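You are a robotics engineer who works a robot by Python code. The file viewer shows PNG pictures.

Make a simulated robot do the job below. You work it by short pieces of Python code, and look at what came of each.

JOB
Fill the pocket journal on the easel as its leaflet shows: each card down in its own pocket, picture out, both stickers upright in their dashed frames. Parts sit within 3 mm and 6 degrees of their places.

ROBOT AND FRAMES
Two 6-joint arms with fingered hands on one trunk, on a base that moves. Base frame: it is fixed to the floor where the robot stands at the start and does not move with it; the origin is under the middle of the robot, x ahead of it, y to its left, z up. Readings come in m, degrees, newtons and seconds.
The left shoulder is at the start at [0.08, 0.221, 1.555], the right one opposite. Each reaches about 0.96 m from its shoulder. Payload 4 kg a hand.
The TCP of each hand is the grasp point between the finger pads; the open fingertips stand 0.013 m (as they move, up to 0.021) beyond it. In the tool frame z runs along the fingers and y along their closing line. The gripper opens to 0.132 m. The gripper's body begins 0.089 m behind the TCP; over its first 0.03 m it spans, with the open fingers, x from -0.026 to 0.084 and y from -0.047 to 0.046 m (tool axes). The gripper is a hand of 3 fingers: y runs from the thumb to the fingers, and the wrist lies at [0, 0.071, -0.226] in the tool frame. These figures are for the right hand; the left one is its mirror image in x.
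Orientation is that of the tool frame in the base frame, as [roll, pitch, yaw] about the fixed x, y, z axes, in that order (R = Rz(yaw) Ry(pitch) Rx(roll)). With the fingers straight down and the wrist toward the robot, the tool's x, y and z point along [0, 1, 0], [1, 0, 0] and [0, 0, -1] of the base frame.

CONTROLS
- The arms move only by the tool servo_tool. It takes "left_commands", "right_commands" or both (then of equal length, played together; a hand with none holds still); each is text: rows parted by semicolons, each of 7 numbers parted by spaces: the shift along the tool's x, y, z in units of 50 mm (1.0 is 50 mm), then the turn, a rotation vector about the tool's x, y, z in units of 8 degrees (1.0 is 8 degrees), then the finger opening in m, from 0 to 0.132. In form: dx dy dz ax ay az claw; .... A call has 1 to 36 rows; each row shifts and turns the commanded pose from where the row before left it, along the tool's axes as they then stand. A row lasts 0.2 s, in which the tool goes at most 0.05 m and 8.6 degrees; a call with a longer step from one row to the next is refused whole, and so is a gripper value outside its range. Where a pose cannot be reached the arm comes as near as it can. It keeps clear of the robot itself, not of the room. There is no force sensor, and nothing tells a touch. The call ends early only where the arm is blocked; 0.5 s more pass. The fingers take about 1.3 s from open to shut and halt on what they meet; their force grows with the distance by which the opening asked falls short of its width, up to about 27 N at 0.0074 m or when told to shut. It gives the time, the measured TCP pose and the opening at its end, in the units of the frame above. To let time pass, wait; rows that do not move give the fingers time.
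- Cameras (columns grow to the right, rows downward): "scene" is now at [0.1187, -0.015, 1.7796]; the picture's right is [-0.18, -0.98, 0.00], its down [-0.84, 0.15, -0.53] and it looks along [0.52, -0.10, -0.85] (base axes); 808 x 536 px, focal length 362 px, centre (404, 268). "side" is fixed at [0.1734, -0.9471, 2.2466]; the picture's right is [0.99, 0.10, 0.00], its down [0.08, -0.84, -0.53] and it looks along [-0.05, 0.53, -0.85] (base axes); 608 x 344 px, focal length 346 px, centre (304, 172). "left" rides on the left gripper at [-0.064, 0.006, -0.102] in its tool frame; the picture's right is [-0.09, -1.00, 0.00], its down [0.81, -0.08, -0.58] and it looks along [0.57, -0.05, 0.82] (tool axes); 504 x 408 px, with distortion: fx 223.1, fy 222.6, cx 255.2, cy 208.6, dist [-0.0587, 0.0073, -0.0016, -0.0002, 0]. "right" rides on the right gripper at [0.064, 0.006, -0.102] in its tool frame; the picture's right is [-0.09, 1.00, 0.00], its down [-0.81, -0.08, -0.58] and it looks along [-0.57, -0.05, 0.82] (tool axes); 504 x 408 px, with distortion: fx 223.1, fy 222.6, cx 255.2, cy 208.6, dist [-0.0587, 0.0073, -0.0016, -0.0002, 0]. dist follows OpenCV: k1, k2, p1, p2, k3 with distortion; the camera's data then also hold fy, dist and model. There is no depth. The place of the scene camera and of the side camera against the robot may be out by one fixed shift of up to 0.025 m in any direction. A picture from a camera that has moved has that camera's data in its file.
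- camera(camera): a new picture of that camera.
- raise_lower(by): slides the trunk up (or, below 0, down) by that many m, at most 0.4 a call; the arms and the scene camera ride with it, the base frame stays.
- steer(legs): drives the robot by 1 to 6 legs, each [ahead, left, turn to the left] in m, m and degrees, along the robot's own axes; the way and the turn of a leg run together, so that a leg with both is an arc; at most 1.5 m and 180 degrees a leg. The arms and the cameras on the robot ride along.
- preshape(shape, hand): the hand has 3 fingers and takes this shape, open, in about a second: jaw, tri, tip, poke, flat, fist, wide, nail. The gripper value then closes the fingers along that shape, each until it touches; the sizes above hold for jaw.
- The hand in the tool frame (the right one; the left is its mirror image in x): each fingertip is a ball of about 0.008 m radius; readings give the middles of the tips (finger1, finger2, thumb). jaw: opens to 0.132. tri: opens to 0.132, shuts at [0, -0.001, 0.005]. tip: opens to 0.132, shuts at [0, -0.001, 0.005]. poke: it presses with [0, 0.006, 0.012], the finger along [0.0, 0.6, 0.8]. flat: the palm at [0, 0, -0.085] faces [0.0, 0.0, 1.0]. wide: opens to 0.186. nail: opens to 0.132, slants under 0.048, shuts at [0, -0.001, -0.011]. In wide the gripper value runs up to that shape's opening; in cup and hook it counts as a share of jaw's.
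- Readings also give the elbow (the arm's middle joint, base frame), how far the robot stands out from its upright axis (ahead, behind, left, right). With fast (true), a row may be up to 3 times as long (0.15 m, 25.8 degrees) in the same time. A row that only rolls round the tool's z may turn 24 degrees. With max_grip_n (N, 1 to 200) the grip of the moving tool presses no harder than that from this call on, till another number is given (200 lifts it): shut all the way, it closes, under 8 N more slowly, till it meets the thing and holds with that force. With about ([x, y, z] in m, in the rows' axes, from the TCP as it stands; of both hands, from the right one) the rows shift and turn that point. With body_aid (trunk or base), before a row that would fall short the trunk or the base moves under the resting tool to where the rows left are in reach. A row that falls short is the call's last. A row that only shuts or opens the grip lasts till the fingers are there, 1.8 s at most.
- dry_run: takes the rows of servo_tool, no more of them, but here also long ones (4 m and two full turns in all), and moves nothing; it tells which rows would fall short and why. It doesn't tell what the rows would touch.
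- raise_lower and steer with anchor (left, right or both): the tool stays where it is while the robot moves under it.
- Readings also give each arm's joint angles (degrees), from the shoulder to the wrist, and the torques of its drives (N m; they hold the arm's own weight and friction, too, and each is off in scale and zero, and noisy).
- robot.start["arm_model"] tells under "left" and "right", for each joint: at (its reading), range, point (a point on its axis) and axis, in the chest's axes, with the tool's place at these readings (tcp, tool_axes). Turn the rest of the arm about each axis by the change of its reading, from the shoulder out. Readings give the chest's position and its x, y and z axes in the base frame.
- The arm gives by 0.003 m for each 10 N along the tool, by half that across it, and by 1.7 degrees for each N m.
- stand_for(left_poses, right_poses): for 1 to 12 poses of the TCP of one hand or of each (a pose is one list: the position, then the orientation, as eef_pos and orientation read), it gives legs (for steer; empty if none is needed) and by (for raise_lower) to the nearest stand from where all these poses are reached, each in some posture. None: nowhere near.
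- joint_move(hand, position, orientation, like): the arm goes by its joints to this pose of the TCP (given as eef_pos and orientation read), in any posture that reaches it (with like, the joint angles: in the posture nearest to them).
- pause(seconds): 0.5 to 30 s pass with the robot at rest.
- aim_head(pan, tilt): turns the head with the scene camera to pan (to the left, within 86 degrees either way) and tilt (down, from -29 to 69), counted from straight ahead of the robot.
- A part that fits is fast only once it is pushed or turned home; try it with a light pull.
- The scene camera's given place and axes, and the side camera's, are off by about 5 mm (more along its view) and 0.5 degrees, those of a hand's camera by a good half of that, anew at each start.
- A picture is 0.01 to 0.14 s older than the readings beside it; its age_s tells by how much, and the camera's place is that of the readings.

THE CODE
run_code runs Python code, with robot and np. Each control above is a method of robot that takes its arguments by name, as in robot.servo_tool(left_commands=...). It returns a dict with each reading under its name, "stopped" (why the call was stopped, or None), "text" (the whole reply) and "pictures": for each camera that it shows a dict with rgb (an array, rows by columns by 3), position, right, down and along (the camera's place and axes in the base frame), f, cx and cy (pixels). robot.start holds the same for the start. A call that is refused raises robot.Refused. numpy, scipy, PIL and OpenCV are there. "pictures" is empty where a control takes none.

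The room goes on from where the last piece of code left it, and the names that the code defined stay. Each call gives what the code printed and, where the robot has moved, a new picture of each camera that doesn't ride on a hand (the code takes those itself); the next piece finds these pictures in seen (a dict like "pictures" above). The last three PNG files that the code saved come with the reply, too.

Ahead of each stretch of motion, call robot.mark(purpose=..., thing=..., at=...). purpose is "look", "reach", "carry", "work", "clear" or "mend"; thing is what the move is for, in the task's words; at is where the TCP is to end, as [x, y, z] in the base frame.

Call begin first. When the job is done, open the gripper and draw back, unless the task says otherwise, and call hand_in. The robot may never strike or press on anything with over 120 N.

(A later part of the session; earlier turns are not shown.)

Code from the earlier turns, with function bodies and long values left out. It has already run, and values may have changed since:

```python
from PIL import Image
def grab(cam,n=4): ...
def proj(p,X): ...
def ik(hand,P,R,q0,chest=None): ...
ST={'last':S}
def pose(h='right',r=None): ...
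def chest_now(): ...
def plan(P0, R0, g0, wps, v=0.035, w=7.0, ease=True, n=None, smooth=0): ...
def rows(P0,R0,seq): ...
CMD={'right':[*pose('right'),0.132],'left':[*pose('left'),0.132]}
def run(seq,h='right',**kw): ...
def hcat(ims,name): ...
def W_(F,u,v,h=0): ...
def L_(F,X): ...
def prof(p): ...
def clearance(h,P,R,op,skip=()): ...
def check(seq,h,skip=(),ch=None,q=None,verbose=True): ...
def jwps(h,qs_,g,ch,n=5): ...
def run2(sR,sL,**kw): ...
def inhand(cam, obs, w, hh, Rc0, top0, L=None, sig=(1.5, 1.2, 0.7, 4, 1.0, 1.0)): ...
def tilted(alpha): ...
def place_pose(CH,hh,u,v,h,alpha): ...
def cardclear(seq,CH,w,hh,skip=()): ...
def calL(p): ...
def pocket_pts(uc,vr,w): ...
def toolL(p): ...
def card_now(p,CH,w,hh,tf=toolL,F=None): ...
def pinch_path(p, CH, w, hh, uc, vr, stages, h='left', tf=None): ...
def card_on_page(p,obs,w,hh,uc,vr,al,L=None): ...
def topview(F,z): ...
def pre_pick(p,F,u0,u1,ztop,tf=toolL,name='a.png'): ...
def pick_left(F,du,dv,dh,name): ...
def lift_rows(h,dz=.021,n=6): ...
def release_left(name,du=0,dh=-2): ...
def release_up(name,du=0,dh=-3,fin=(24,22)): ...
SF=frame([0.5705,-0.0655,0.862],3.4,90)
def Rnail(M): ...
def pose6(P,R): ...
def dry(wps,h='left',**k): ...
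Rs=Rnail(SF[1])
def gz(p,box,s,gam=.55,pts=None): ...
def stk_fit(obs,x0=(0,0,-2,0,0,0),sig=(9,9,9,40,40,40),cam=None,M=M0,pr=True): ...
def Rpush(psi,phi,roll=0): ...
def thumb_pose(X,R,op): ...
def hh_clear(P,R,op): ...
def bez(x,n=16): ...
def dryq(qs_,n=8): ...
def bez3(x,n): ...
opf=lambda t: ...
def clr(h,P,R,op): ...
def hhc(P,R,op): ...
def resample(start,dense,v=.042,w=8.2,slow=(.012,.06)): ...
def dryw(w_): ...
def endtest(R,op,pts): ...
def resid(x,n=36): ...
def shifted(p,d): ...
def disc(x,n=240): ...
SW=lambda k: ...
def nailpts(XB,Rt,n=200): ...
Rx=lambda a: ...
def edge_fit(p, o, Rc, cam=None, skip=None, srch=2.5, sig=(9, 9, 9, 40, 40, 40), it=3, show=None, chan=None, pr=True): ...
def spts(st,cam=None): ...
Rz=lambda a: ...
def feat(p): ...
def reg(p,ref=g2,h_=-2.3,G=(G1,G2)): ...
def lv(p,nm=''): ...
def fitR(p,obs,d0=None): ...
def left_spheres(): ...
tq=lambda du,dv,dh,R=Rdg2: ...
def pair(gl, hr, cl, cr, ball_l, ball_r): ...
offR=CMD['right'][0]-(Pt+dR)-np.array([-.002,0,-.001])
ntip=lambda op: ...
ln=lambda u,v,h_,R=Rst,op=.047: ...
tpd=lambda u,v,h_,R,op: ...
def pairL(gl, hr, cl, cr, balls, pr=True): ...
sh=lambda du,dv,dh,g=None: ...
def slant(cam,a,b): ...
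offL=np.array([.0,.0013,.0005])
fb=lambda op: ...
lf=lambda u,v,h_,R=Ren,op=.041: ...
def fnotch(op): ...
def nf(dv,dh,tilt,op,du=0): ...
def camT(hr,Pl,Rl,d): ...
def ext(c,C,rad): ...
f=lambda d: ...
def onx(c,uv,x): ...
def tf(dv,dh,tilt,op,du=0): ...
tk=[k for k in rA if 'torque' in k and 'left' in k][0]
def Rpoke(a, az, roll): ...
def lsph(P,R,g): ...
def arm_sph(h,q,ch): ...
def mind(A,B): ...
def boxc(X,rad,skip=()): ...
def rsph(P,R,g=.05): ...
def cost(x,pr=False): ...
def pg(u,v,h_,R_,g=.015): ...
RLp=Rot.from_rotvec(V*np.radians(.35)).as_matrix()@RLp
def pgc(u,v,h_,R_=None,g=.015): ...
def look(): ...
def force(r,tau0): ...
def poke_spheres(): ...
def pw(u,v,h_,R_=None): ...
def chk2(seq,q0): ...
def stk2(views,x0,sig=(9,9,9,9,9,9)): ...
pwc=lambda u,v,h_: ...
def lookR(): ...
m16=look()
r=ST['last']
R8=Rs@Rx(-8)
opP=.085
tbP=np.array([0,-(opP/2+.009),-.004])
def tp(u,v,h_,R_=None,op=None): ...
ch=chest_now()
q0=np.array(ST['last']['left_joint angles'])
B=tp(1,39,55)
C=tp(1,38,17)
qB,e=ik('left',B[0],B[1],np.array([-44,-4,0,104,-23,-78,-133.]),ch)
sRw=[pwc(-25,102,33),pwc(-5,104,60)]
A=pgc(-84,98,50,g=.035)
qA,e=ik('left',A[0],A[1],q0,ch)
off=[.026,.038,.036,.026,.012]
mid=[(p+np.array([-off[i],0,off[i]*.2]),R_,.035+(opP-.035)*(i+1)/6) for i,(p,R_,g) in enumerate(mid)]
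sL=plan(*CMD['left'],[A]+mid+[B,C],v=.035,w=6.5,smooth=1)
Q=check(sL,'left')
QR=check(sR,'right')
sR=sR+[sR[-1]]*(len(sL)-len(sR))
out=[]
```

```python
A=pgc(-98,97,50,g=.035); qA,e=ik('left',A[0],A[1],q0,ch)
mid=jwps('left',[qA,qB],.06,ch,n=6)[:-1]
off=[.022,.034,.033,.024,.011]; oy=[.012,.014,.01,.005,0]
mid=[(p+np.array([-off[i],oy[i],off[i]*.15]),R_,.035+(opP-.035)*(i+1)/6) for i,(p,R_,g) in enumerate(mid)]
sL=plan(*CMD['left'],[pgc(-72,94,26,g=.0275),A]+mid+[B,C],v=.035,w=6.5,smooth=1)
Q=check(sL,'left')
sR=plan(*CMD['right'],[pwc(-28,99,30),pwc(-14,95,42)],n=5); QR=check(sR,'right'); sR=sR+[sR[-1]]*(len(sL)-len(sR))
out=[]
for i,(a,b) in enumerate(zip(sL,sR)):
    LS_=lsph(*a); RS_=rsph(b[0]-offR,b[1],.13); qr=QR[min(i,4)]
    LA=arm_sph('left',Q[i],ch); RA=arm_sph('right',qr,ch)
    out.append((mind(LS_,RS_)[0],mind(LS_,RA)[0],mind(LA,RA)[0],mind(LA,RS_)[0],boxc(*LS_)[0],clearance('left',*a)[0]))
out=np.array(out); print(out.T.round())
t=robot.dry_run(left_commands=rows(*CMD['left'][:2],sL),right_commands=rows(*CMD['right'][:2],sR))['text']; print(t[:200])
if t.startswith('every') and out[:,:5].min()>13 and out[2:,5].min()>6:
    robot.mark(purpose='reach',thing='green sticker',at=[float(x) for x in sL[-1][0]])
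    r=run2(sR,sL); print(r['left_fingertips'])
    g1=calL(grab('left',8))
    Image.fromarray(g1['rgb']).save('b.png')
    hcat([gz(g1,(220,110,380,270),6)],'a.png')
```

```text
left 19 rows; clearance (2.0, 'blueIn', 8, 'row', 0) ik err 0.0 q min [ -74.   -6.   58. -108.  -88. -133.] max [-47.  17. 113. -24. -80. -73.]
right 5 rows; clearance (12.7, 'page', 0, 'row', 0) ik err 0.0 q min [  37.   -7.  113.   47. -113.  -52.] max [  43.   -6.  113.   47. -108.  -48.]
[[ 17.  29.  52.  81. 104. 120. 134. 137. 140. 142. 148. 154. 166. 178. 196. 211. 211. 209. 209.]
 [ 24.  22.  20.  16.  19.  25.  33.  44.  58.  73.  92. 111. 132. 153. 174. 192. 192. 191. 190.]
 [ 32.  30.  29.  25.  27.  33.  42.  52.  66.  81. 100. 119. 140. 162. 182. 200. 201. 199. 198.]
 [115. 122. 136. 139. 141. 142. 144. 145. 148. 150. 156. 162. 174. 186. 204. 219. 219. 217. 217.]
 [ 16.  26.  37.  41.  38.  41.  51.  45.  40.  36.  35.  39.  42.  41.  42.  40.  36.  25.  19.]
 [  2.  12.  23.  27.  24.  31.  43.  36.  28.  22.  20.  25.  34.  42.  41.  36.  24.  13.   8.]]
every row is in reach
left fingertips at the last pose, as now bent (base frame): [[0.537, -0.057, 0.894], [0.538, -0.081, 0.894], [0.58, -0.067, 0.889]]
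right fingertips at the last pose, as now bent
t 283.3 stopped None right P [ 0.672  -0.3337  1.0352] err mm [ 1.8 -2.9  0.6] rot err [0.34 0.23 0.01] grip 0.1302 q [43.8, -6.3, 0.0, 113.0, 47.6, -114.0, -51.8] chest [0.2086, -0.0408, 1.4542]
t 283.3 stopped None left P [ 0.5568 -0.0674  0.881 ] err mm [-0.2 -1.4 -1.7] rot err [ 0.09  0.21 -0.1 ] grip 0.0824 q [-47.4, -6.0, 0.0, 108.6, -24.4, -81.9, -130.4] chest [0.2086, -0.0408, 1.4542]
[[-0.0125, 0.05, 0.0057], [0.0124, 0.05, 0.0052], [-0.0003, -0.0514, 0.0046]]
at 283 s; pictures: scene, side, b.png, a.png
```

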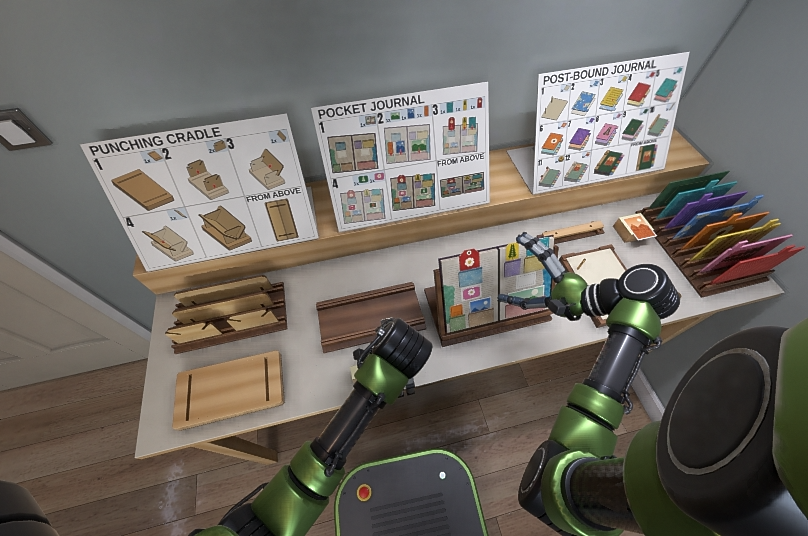

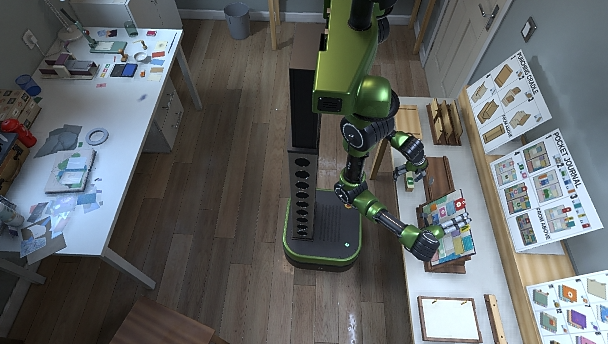

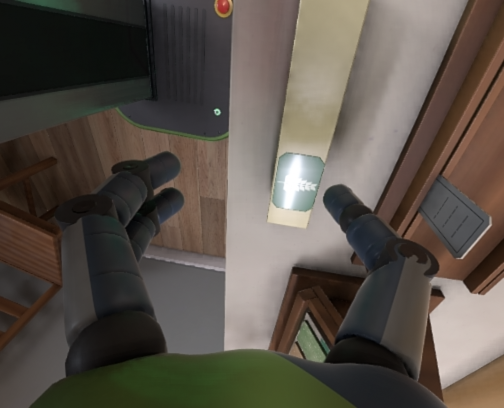

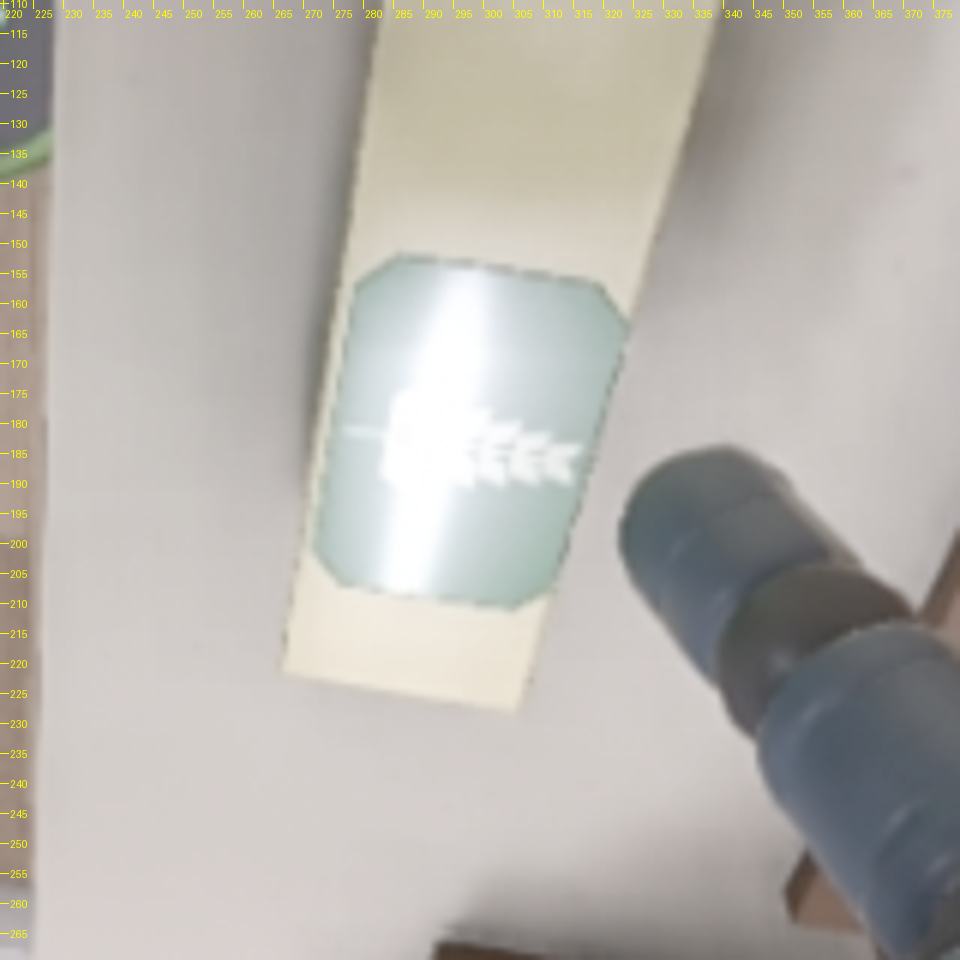

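```python
from scipy.ndimage import map_coordinates
def rect(p,F,ur,vr,h_,s=10):
    us=np.arange(ur[0],ur[1],1/s); vs=np.arange(vr[1],vr[0],-1/s)
    UU,VV=np.meshgrid(us,vs); X=F[0]+np.stack([UU,VV,np.full_like(UU,h_)],-1).reshape(-1,3)@F[1].T/1000
    uv=proj(p,X); im=np.stack([map_coordinates(p['rgb'][...,k].astype(float),[uv[:,1],uv[:,0]],order=3,mode='nearest') for k in range(3)],-1).reshape(len(vs),len(us),3)
    return np.clip(im,0,255),us,vs
from PIL import ImageDraw
def rectim(p,F,ur,vr,h_,s=12,gam=1):
    im,us,vs=rect(p,F,ur,vr,h_,s); I=Image.fromarray((255*(im/255)**gam).astype(np.uint8)); d=ImageDraw.Draw(I)
    for u in range(int(np.ceil(ur[0]/5))*5,int(ur[1]),5): x=(u-ur[0])*s; d.line([x,0,x,8],fill='red'); d.text((x+2,8),str(u),fill='red')
    for v in range(int(np.ceil(vr[0]/5))*5,int(vr[1]),5): y=(vr[1]-v)*s; d.line([0,y,8,y],fill='red'); d.text((10,y-5),str(v),fill='red')
    return I
rectim(g1,SF,(-45,45),(-15,50),-3.2).save('a.png')
im,us,vs=rect(g1,SF,(-45,45),(-15,50),-3.2,10)
for u in (-40,-30,-23,-12,0,12,26,31):
    c_=im[:,(us>u-2)&(us<u+2)].mean(1)
    yb=c_[:,0]-c_[:,2]; gr=c_[:,1]-c_[:,0]
    i=(vs>19)&(vs<29); j=(vs>-9)&(vs<0)
    print(u,'back R-B',yb[i][::5].round().astype(int)); print(u,'back G-R',gr[i][::5].round().astype(int))
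print(vs[i][::5].round(1))
Pl,Rl=toolL(g1); tb_=np.array(r['left_fingertips'][2]); print('thumb ball SF',L_(SF,Pl+Rl@tb_),'cam',L_(SF,g1['position']))
```

```text
-40 back R-B [15 15 15 15 15 16 20 26 32 36 38 39 39 40 40 40 40 39 39 38]
-40 back G-R [ -7  -6  -6  -6  -6  -6  -7  -9  -9 -10 -10 -10 -10 -10 -10 -10 -10 -10 -10 -10]
-30 back R-B [13 13 14 13 14 15 19 25 31 34 35 36 37 37 38 38 38 38 39 38]
-30 back G-R [ -7  -7  -7  -6  -7  -7  -8  -9 -10 -10 -10 -10 -10 -10 -10 -10 -10 -10 -10 -10]
-23 back R-B [12 12 12 11 12 13 16 22 27 30 30 29 29 28 28 28 28 28 27 27]
-23 back G-R [ -8  -8  -7  -7  -7  -7  -7  -9  -9  -9 -10 -10  -9  -9 -10 -10 -10 -10  -9  -9]
-12 back R-B [ 10  10  10  10  10   9   8   5  -1  -8 -12 -14 -14 -14 -14 -14 -14 -14 -14 -14]
-12 back G-R [-7 -7 -7 -7 -7 -6 -3  2 10 16 19 20 19 19 18 18 17 17 16 15]
0 back R-B [10 10 10 10 11 11  9  6  1 -5 -8 -9 -7 -5 -4 -4 -4 -4 -5 -5]
0 back G-R [-7 -7 -8 -8 -8 -7 -4  1  8 13 16 15 12  9  7  6  6  6  6  6]
12 back R-B [ 11  11  12  12  12  12  10   6   1  -6 -11 -13 -14 -15 -15 -15 -15 -15 -15 -15]
12 back G-R [-8 -8 -8 -8 -8 -8 -5  2 10 18 23 25 25 25 24 24 23 22 21 20]
26 back R-B [13 13 13 13 13 16 19 23 28 32 34 35 35 35 34 34 33 33 33 32]
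26 back G-R [ -9  -9  -9  -9  -9  -9 -10 -10 -11 -11 -11 -11 -11 -11 -11 -11 -11 -11 -12 -11]
31 back R-B [13 13 13 14 14 15 19 24 29 34 36 37 37 37 36 36 36 35 35 34]
31 back G-R [ -9  -9  -9  -9 -10  -9 -10 -10 -11 -12 -12 -12 -12 -12 -12 -12 -12 -11 -11 -11]
[29.  28.5 28.  27.5 27.  26.5 26.  25.5 25.  24.5 24.  23.5 23.  22.5 22.  21.5 21.  20.5 20.  19.5]
thumb ball SF [ 0.9451 36.9134  7.3228] cam [-65.4192  -3.1041 128.5052]
at 283 s; pictures: a.png
```

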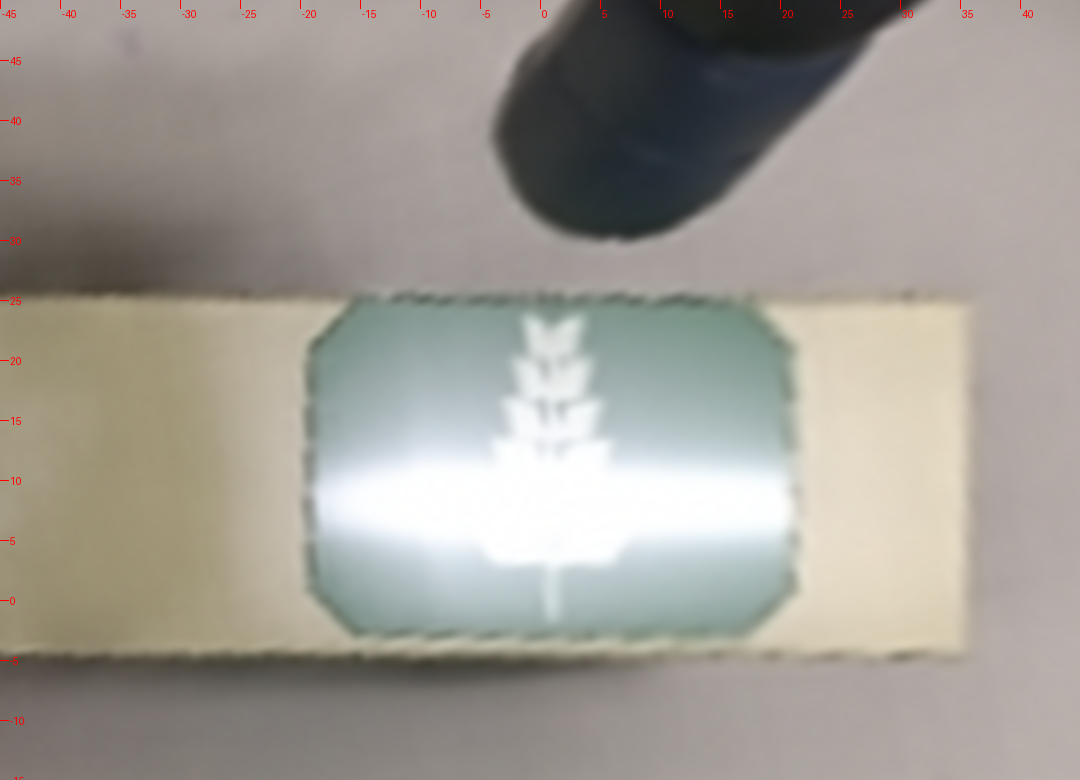

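```python
REF=[np.array(x) if i<2 else x for i,x in enumerate(CMD['left'])]
def sh(du,dv,dh,op=None): return (REF[0]+SF[1]@np.array([du,dv,dh])/1000,REF[1],REF[2] if op is None else op)
tau0=np.mean([np.array(robot.camera(camera='left').get(tk,r[tk])) for i in range(3)],0)
s=plan(*CMD['left'],[sh(0,-.5,-8),sh(0,-2.5,-10.3),sh(0,-6.7,-10.3)],n=7)
robot.mark(purpose='mend',thing='green sticker',at=[float(x) for x in s[-1][0]])
r=run(s,'left',max_grip_n=20); print(r['left_fingertips'],'F in SF',(force(r,tau0)@SF[1]).round(1))
g2=calL(grab('left',6)); Pl,Rl=toolL(g2); print('thumb ball SF',L_(SF,Pl+Rl@np.array(r['left_fingertips'][2])))
rectim(g2,SF,(-45,45),(-15,50),-2).save('a.png')
```

```text
t 285.3 stopped None left P [ 0.5505 -0.0684  0.8716] err mm [ 0.2 -2.  -0.8] rot err [ 0.11 -0.09 -0.1 ] grip 0.0865 q [-48.4, -6.8, 0.0, 107.8, -25.0, -80.7, -128.8] chest [0.2089, -0.0408, 1.4542]
[[-0.0125, 0.05, 0.0057], [0.0124, 0.05, 0.0052], [-0.0001, -0.0538, 0.0042]] F in SF [0.1 3.3 0.6]
thumb ball SF [ 0.5491 34.3992 -3.3264]
at 285 s; pictures: scene, side, a.png
```

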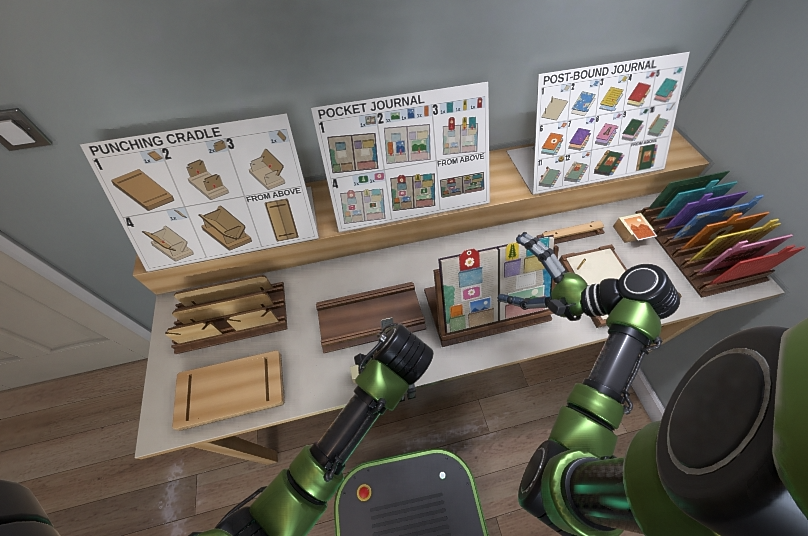

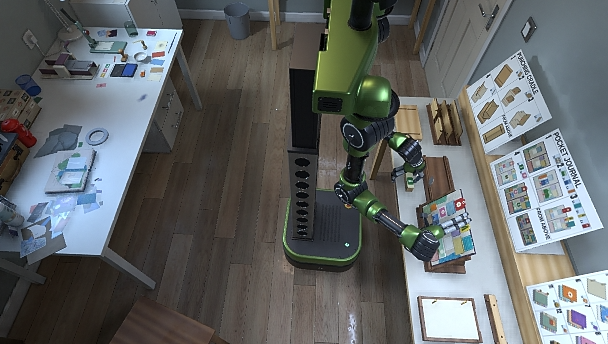

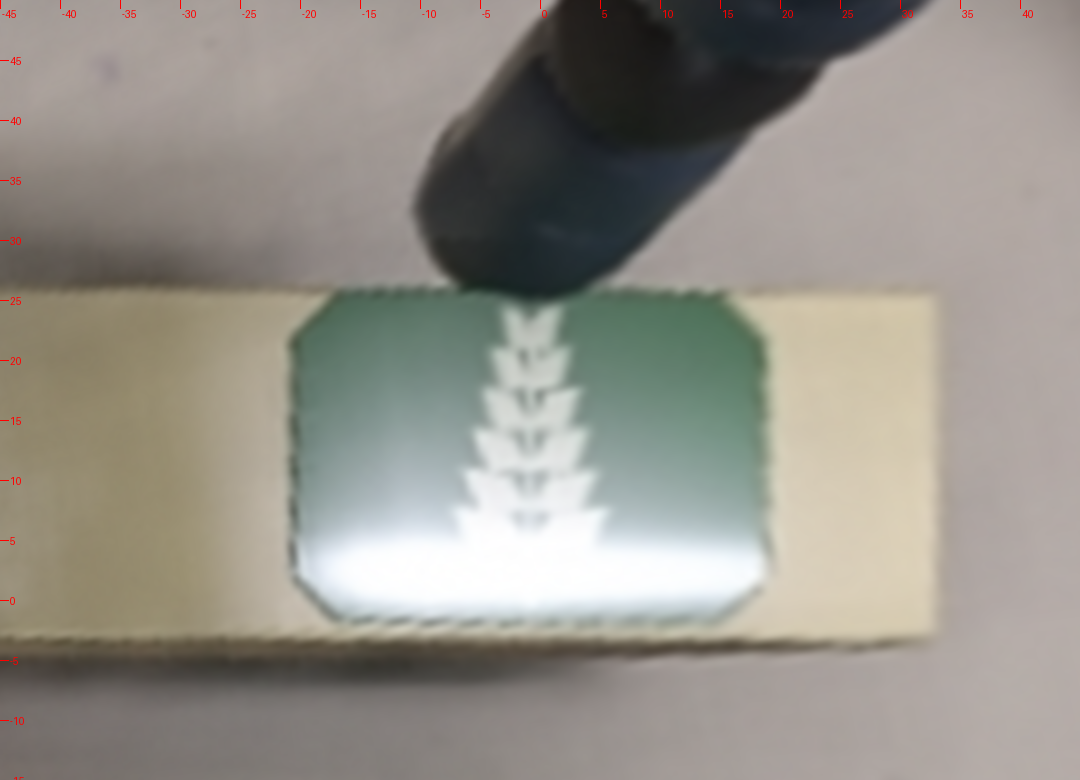

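```python
s=plan(*CMD['left'],[sh(0,-9.3,-7.5),sh(0,-9.8,-4)],n=7)
robot.mark(purpose='mend',thing='green sticker',at=[float(x) for x in s[-1][0]])
r=run(s,'left'); print(r['left_fingertips'],'F in SF',(force(r,tau0)@SF[1]).round(1))
g3=calL(grab('left',6)); Pl,Rl=toolL(g3); print('thumb ball SF',L_(SF,Pl+Rl@np.array(r['left_fingertips'][2])))
rectim(g3,SF,(-45,45),(-15,50),-2.6).save('a.png')
```

```text
t 287.4 stopped None left P [ 0.5473 -0.0685  0.8775] err mm [ 0.1 -1.9 -1.2] rot err [ 0.21 -0.19 -0.1 ] grip 0.0792 q [-48.9, -7.1, 0.0, 109.1, -25.2, -81.7, -128.8] chest [0.2085, -0.0407, 1.4542]
[[-0.0125, 0.05, 0.0057], [0.0124, 0.05, 0.0052], [-0.0002, -0.0472, 0.0039]] F in SF [0.1 3.  2.2]
thumb ball SF [ 2.1867 23.0648  5.8873]
at 287 s; pictures: scene, side, a.png
```

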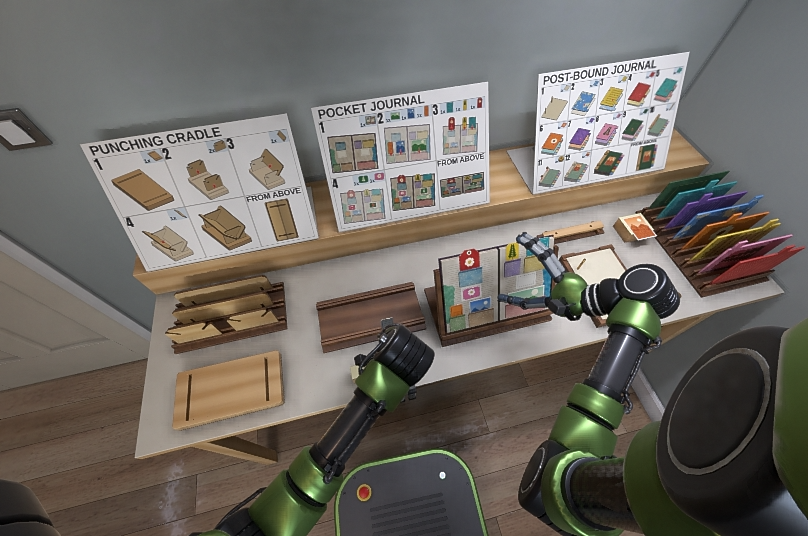

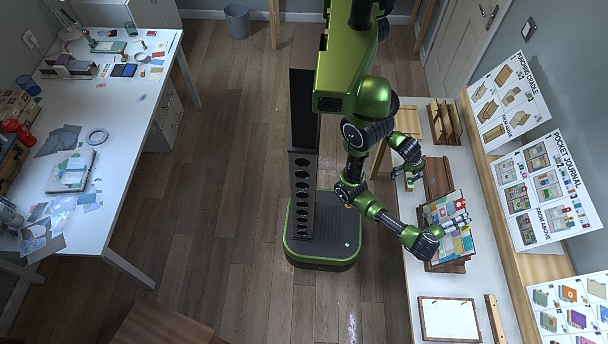

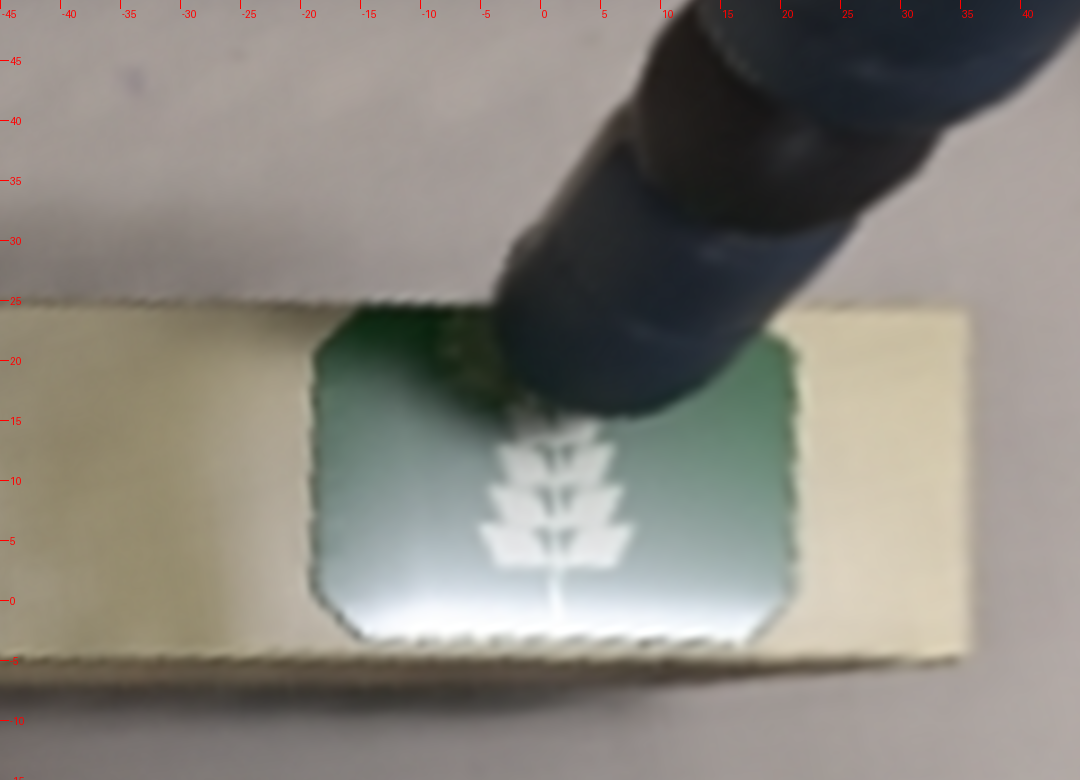

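```python
P_,R_=pose('left',r); X=P_+R_@np.array(r['left_fingertips'][2]); print('thumb ball by readings SF',L_(SF,X),'TCP',L_(SF,P_))
def edges(p,h_=-2.6):
    im,us,vs=rect(p,SF,(-45,45),(-15,35),h_,10); o={}
    def cross(c_,lo,hi,axis):
        i=(axis>lo)&(axis<hi); y=c_[i]; a=axis[i]; d=np.abs(np.gradient(y)); d=np.maximum(d-.3*d.max(),0); return round(float((a*d).sum()/d.sum()),2)
    for u in (-27,-12,12,27):
        c_=im[:,(us>u-3)&(us<u+3)].mean(1)
        if abs(u)>20: o[u]=('blk',cross(c_[:,0],-8,-1,vs),cross(c_[:,0]-c_[:,2],21,29,vs))
        else: o[u]=('stk',cross(c_[:,0]-c_[:,2],-4.5,0,vs),cross(c_[:,1]-c_[:,0],21,29,vs))
    return o
for g in (g1,g2,g3): print(edges(g))
R5=Rs@Rx(5)
for v_,h_ in ((-10,25),(0,25),(10,25),(10,35)):
    print(v_,h_,clearance('left',W_(SF,1,v_,h_),Rs,.132))
print(robot.camera(camera='left').keys())
```

```text
thumb ball by readings SF [ 1.4637 22.8973  5.2311] TCP [  1.6188 -23.3371  15.5   ]
{-27: ('blk', -4.45, 25.46), -12: ('stk', -2.93, 25.09), 12: ('stk', -2.93, 24.95), 27: ('blk', -4.25, 25.31)}
{-27: ('blk', -3.46, 26.28), -12: ('stk', -1.94, 26.07), 12: ('stk', -2.0, 25.74), 27: ('blk', -3.45, 26.09)}
{-27: ('blk', -4.72, 24.87), -12: ('stk', -3.56, 24.33), 12: ('stk', -3.37, 25.33), 27: ('blk', -5.0, 24.72)}
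-10 25 (29.4, 'grey', 0)
0 25 (19.4, 'grey', 0)
10 25 (9.4, 'grey', 0)
10 35 (9.4, 'grey', 0)
dict_keys(['stopped', 'text', 'taken', 'pictures'])
at 287 s; pictures: none, as the robot has not moved
```

```python
oL=offL+np.array([0,.0005,.0004])
s=plan(*CMD['left'],[(W_(SF,1.4,-21,24)+oL,R8@Rx(2),.085),(W_(SF,1.2,-2,24)+oL,Rs@Rx(3),.1)],n=5)
check(s,'left')
robot.mark(purpose='mend',thing='green sticker',at=[float(x) for x in W_(SF,1,10,-3)])
r=run(s,'left')
r=robot.preshape(shape='jaw',hand='left'); ST['last']=r; CMD['left'][2]=.132; print(r['stopped'],r['left_grip_width'],r['left_fingertips'])
tbJ=np.array([0,-.0238,.0042])
def jp(v,h_,tilt,op,u=1):   # thumb ball (as at the pinch) at v,h
    R_=Rs@Rx(tilt); return (W_(SF,u,v,h_)-R_@tbJ+oL,R_,op)
a=jp(27,18,5,.1); s=plan(*CMD['left'],[a,jp(33.6,8,5,.062),jp(33.8,-5.5,5,.04)],n=7)
check(s,'left',skip=('block',))
r=run(s,'left'); print(r['left_fingertips'])
tau0=np.array(r[tk])
P_,R_=pose('left',r); print('tips SF',L_(SF,P_+np.array(r['left_fingertips'])@R_.T).round(1))
g4=calL(grab('left',6)); rectim(g4,SF,(-45,45),(-25,45),-2.6).save('a.png'); print(edges(g4))
```

```text
left 5 rows; clearance (6.0, 'block', 0, 'row', 0) ik err 0.0 q min [ -51.   -9.  110.  -35.  -82. -129.] max [ -49.   -7.  110.  -26.  -76. -125.]
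t 288.8 stopped None left P [ 0.5671 -0.0669  0.8845] err mm [-1.5 -1.9 -2.4] rot err [-0.11  0.19 -0.1 ] grip 0.0997 q [-51.7, -9.2, 0.0, 110.4, -34.8, -76.0, -124.3] chest [0.2084, -0.0406, 1.4542]
None 0.1311 [[-0.0122, 0.0741, 0.0049], [0.0127, 0.0735, 0.0053], [-0.0001, -0.0745, 0.0038]]
left 7 rows; clearance (23.1, 'table', 4, 'row', 6) ik err 0.0 q min [ -51.   -9.  105.  -37.  -75. -124.] max [ -51.   -9.  110.  -35.  -70. -122.]
t 291.7 stopped None left P [ 0.5793 -0.0656  0.8569] err mm [-1.  -1.5 -2.6] rot err [-0.11  0.19 -0.2 ] grip 0.0389 q [-51.3, -9.1, 0.0, 105.3, -37.4, -70.5, -120.9] chest [0.2084, -0.0407, 1.4542]
[[-0.012, 0.0244, 0.0031], [0.0118, 0.0267, 0.0034], [-0.0001, -0.0263, 0.0028]]
tips SF [[-11.5 -15.2 -10.3]
 [ 12.3 -17.6 -10.7]
 [  0.6  35.2  -5.7]]
{-27: ('blk', -4.24, 25.62), -12: ('stk', -2.82, 25.28), 12: ('stk', -2.63, 25.22), 27: ('blk', -3.83, 25.36)}
at 292 s; pictures: scene, side, a.png
```

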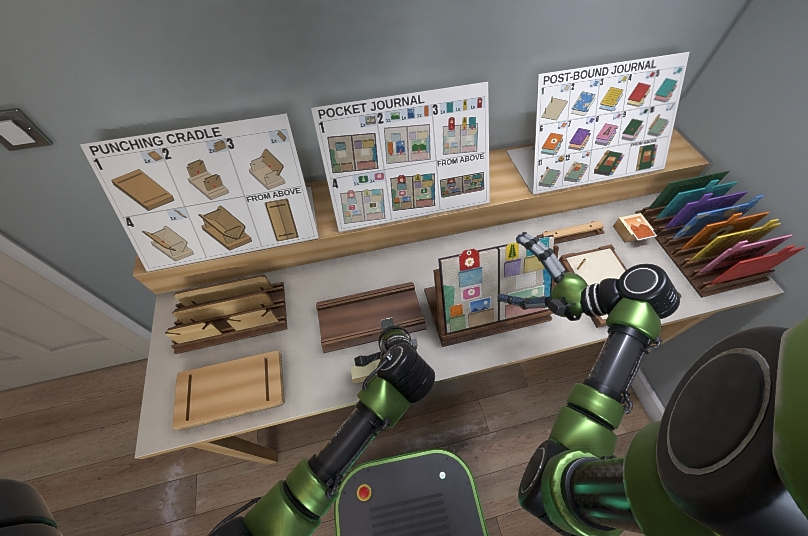

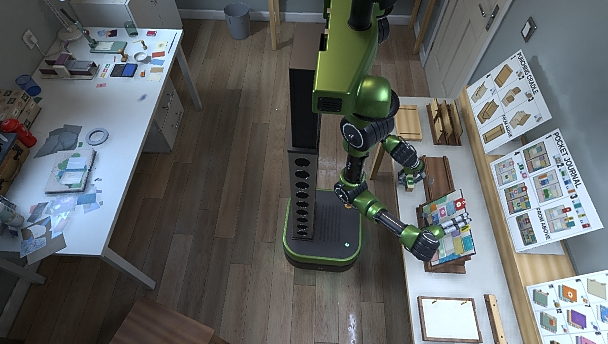

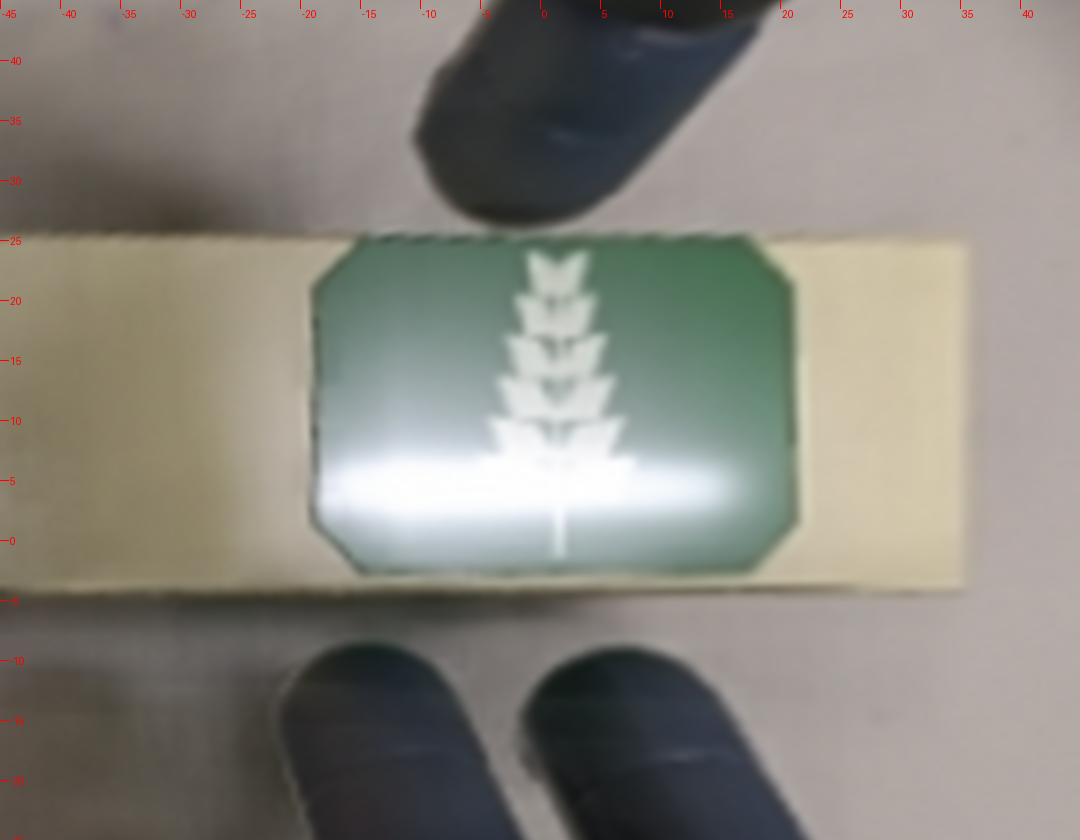

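```python
s=[jp(35.0,-4.6,5,.035),jp(35.4,-4.2,5,.03),jp(35.4,-4.2,5,.021)]
robot.mark(purpose='mend',thing='green sticker',at=[float(x) for x in s[-1][0]])
r=run(s,'left',max_grip_n=22); print(r['left_fingertips'],'F in SF',(force(r,tau0)@SF[1]).round(1))
P_,R_=pose('left',r); print('tips SF',L_(SF,P_+np.array(r['left_fingertips'])@R_.T).round(1))
g5=calL(grab('left',6)); rectim(g5,SF,(-45,45),(-25,45),-2.6).save('a.png'); print(edges(g5))
```

```text
t 293.1 stopped None left P [ 0.5808 -0.0659  0.8587] err mm [-1.1 -1.9 -2.1] rot err [-0.12  0.39 -0.1 ] grip 0.0292 q [-50.8, -8.9, 0.0, 105.2, -37.0, -70.4, -121.4] chest [0.2084, -0.0408, 1.4542]
[[-0.0122, 0.0211, 0.0054], [0.0122, 0.0209, 0.0052], [-0.0008, -0.0197, 0.0025]] F in SF [-0.1 -2.  -0.8]
tips SF [[-11.2 -10.3 -10.4]
 [ 13.2 -10.2 -10.1]
 [  0.2  30.1  -4.2]]
{-27: ('blk', -3.38, 26.5), -12: ('stk', -2.76, 26.11), 12: ('stk', -2.89, 25.95), 27: ('blk', -3.43, 26.23)}
at 293 s; pictures: scene, side, a.png
```

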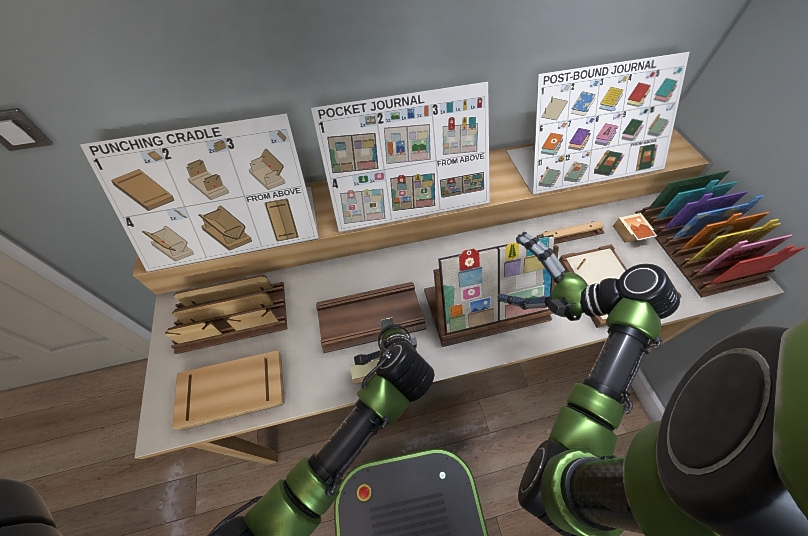

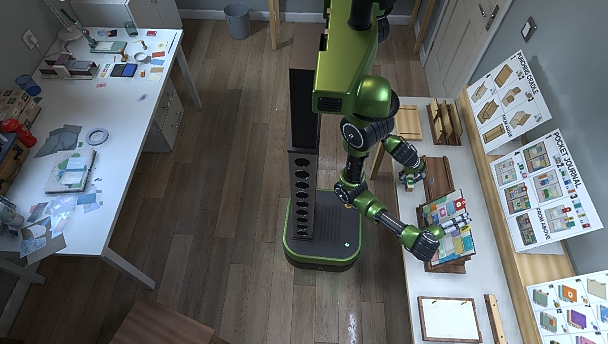

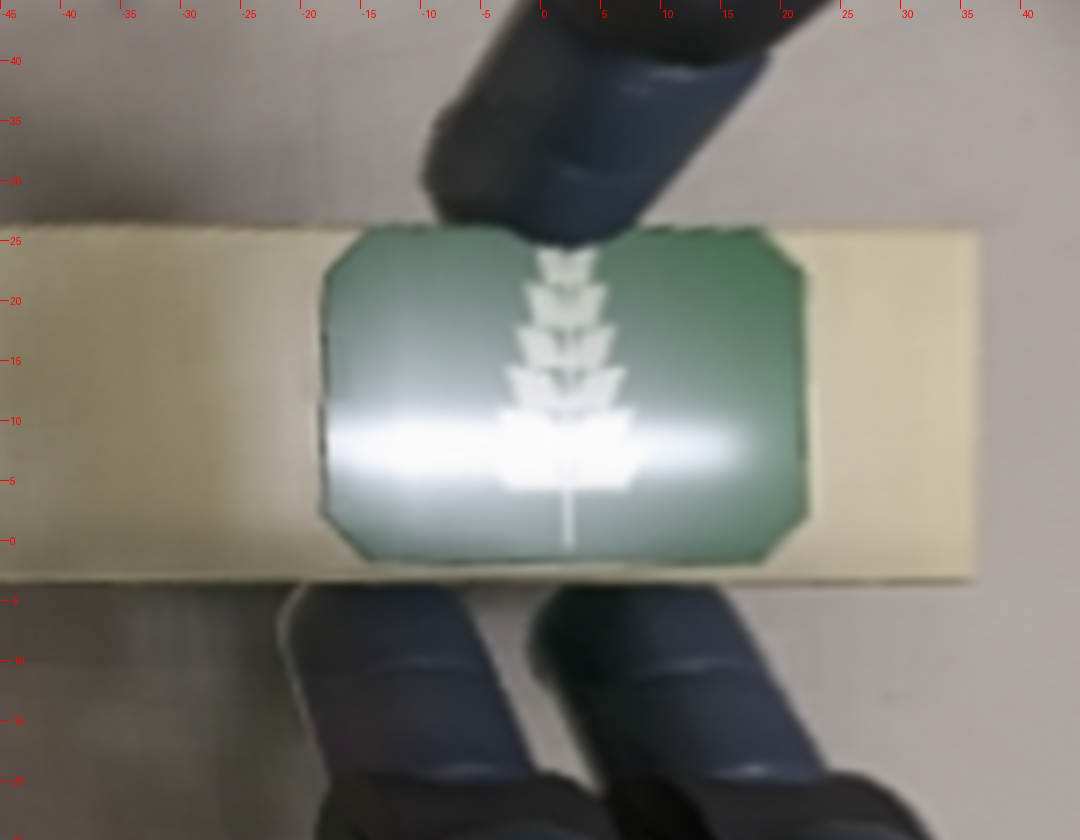

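```python
Pc,Rc,gc=CMD['left']; piv=np.array([0,.0215,.0053]); Xp=Pc+Rc@piv
def rollf(d,dh=0,op=.021):
    R_=Rc@Rx(d); return (Xp-R_@piv+np.array([0,0,dh/1000]),R_,op)
s=[rollf(1.5,.2),rollf(3.3,.5),rollf(5,.8),rollf(6,1)]
robot.mark(purpose='mend',thing='green sticker',at=[float(x) for x in s[-1][0]])
r=run(s,'left'); print(r['left_fingertips'],'F in SF',(force(r,tau0)@SF[1]).round(1))
P_,R_=pose('left',r); print('tips SF',L_(SF,P_+np.array(r['left_fingertips'])@R_.T).round(1))
g6=calL(grab('left',6)); rectim(g6,SF,(-45,45),(-25,45),-2.6).save('a.png'); print(edges(g6))
```

```text
t 294.3 stopped None left P [ 0.5805 -0.0662  0.8593] err mm [-0.5 -2.1 -4.7] rot err [-0.13  0.49 -0.1 ] grip 0.0289 q [-54.3, -10.9, 0.0, 105.5, -44.3, -68.7, -115.6] chest [0.2087, -0.0406, 1.4541]
[[-0.0121, 0.0208, 0.0034], [0.0121, 0.0215, 0.0044], [0.0001, -0.0213, 0.0038]] F in SF [-0.  -2.8 -9. ]
tips SF [[-10.8  -9.9  -9.9]
 [ 13.4 -10.4 -10.9]
 [  1.4  31.6  -2.6]]
{-27: ('blk', -4.59, 25.0), -12: ('stk', -3.25, 24.85), 12: ('stk', -3.15, 24.67), 27: ('blk', -5.05, 24.88)}
at 294 s; pictures: scene, side, a.png
```

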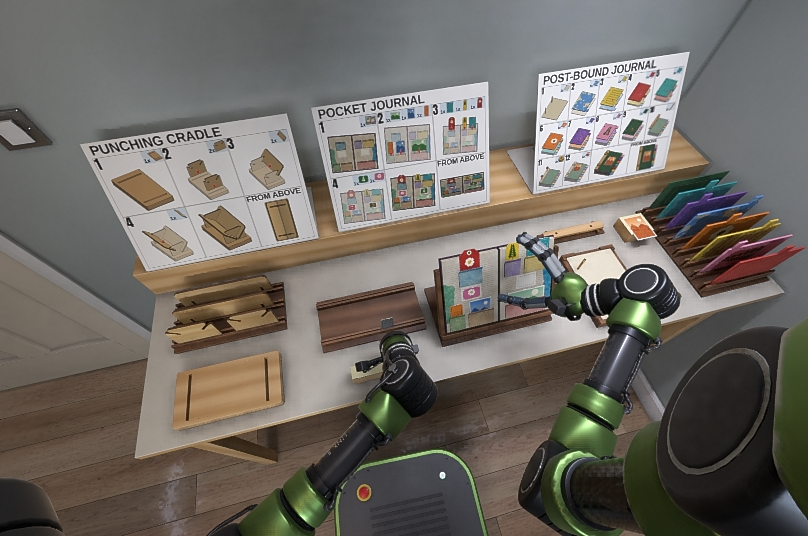

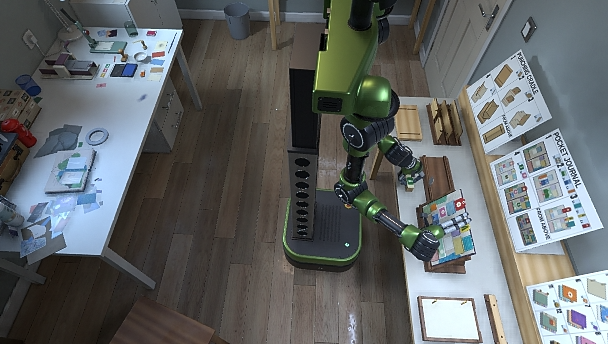

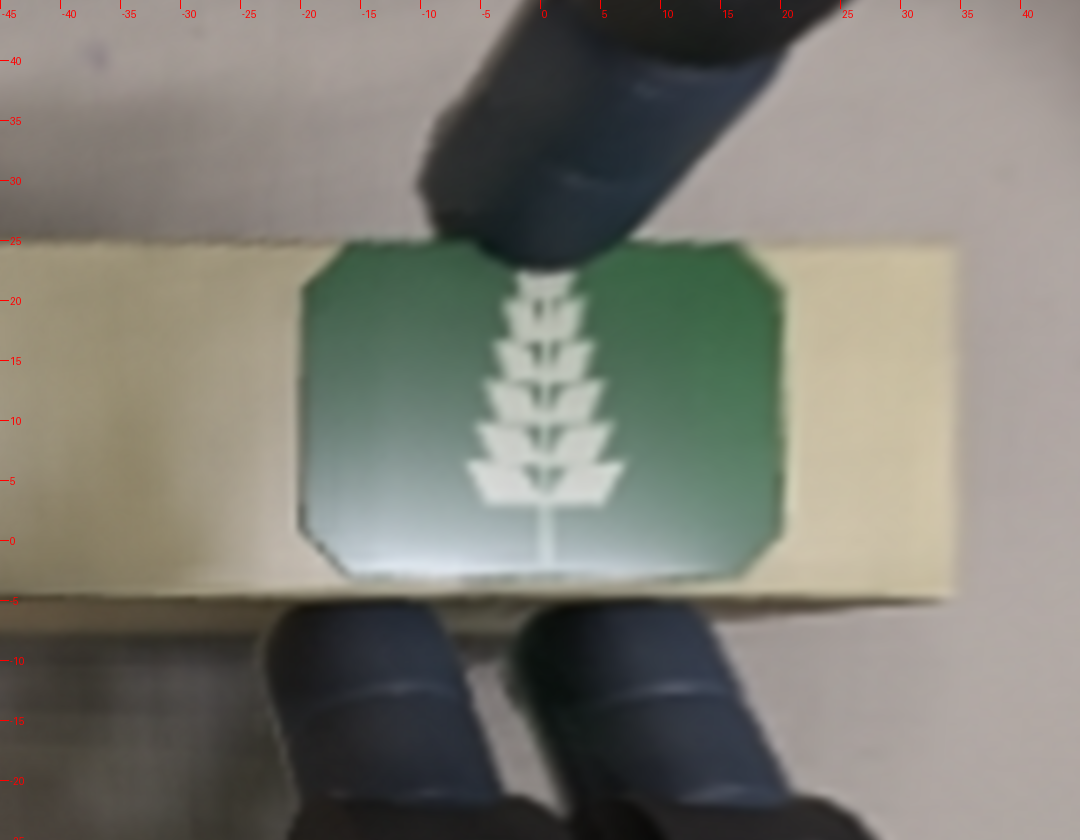

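```python
Pc,Rc,gc=CMD['left']; piv=np.array([0,.004,.0045]); Xp=Pc+Rc@piv
s=[rollf(1.5,.1,.0205),rollf(3.2,.2,.0205),rollf(4.8,.3,.0205),rollf(6,.4,.0205)]
check(s,'left',skip=('block',))
robot.mark(purpose='mend',thing='green sticker',at=[float(x) for x in s[-1][0]])
r=run(s,'left',max_grip_n=27); print(r['left_fingertips'],'F in SF',(force(r,tau0)@SF[1]).round(1))
P_,R_=pose('left',r); print('tips SF',L_(SF,P_+np.array(r['left_fingertips'])@R_.T).round(1))
g7=calL(grab('left',6)); rectim(g7,SF,(-45,45),(-25,45),-2.6).save('a.png'); print(edges(g7))
```

```text
left 4 rows; clearance (25.5, 'table', 4, 'row', 3) ik err 0.0 q min [ -57.  -12.  105.  -52.  -68. -115.] max [ -55.  -11.  106.  -46.  -67. -110.]
t 295.7 stopped None left P [ 0.5789 -0.0672  0.8636] err mm [-1.5 -3.1 -1.1] rot err [-0.21  0.19 -0.2 ] grip 0.0246 q [-58.0, -12.5, 0.0, 105.4, -52.3, -67.7, -109.1] chest [0.2072, -0.04, 1.454]
[[-0.012, 0.021, 0.0051], [0.0112, 0.0208, 0.0046], [-0.0003, -0.0137, 0.0016]] F in SF [ 0.6 -6.2 -3.9]
tips SF [[ -9.8 -10.3  -9.4]
 [ 13.4 -10.3  -8.8]
 [  1.9  21.9   4. ]]
{-27: ('blk', -4.05, 25.28), -12: ('stk', -2.87, 24.76), 12: ('stk', -3.0, 24.79), 27: ('blk', -4.67, 25.15)}
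at 296 s; pictures: scene, side, a.png
```

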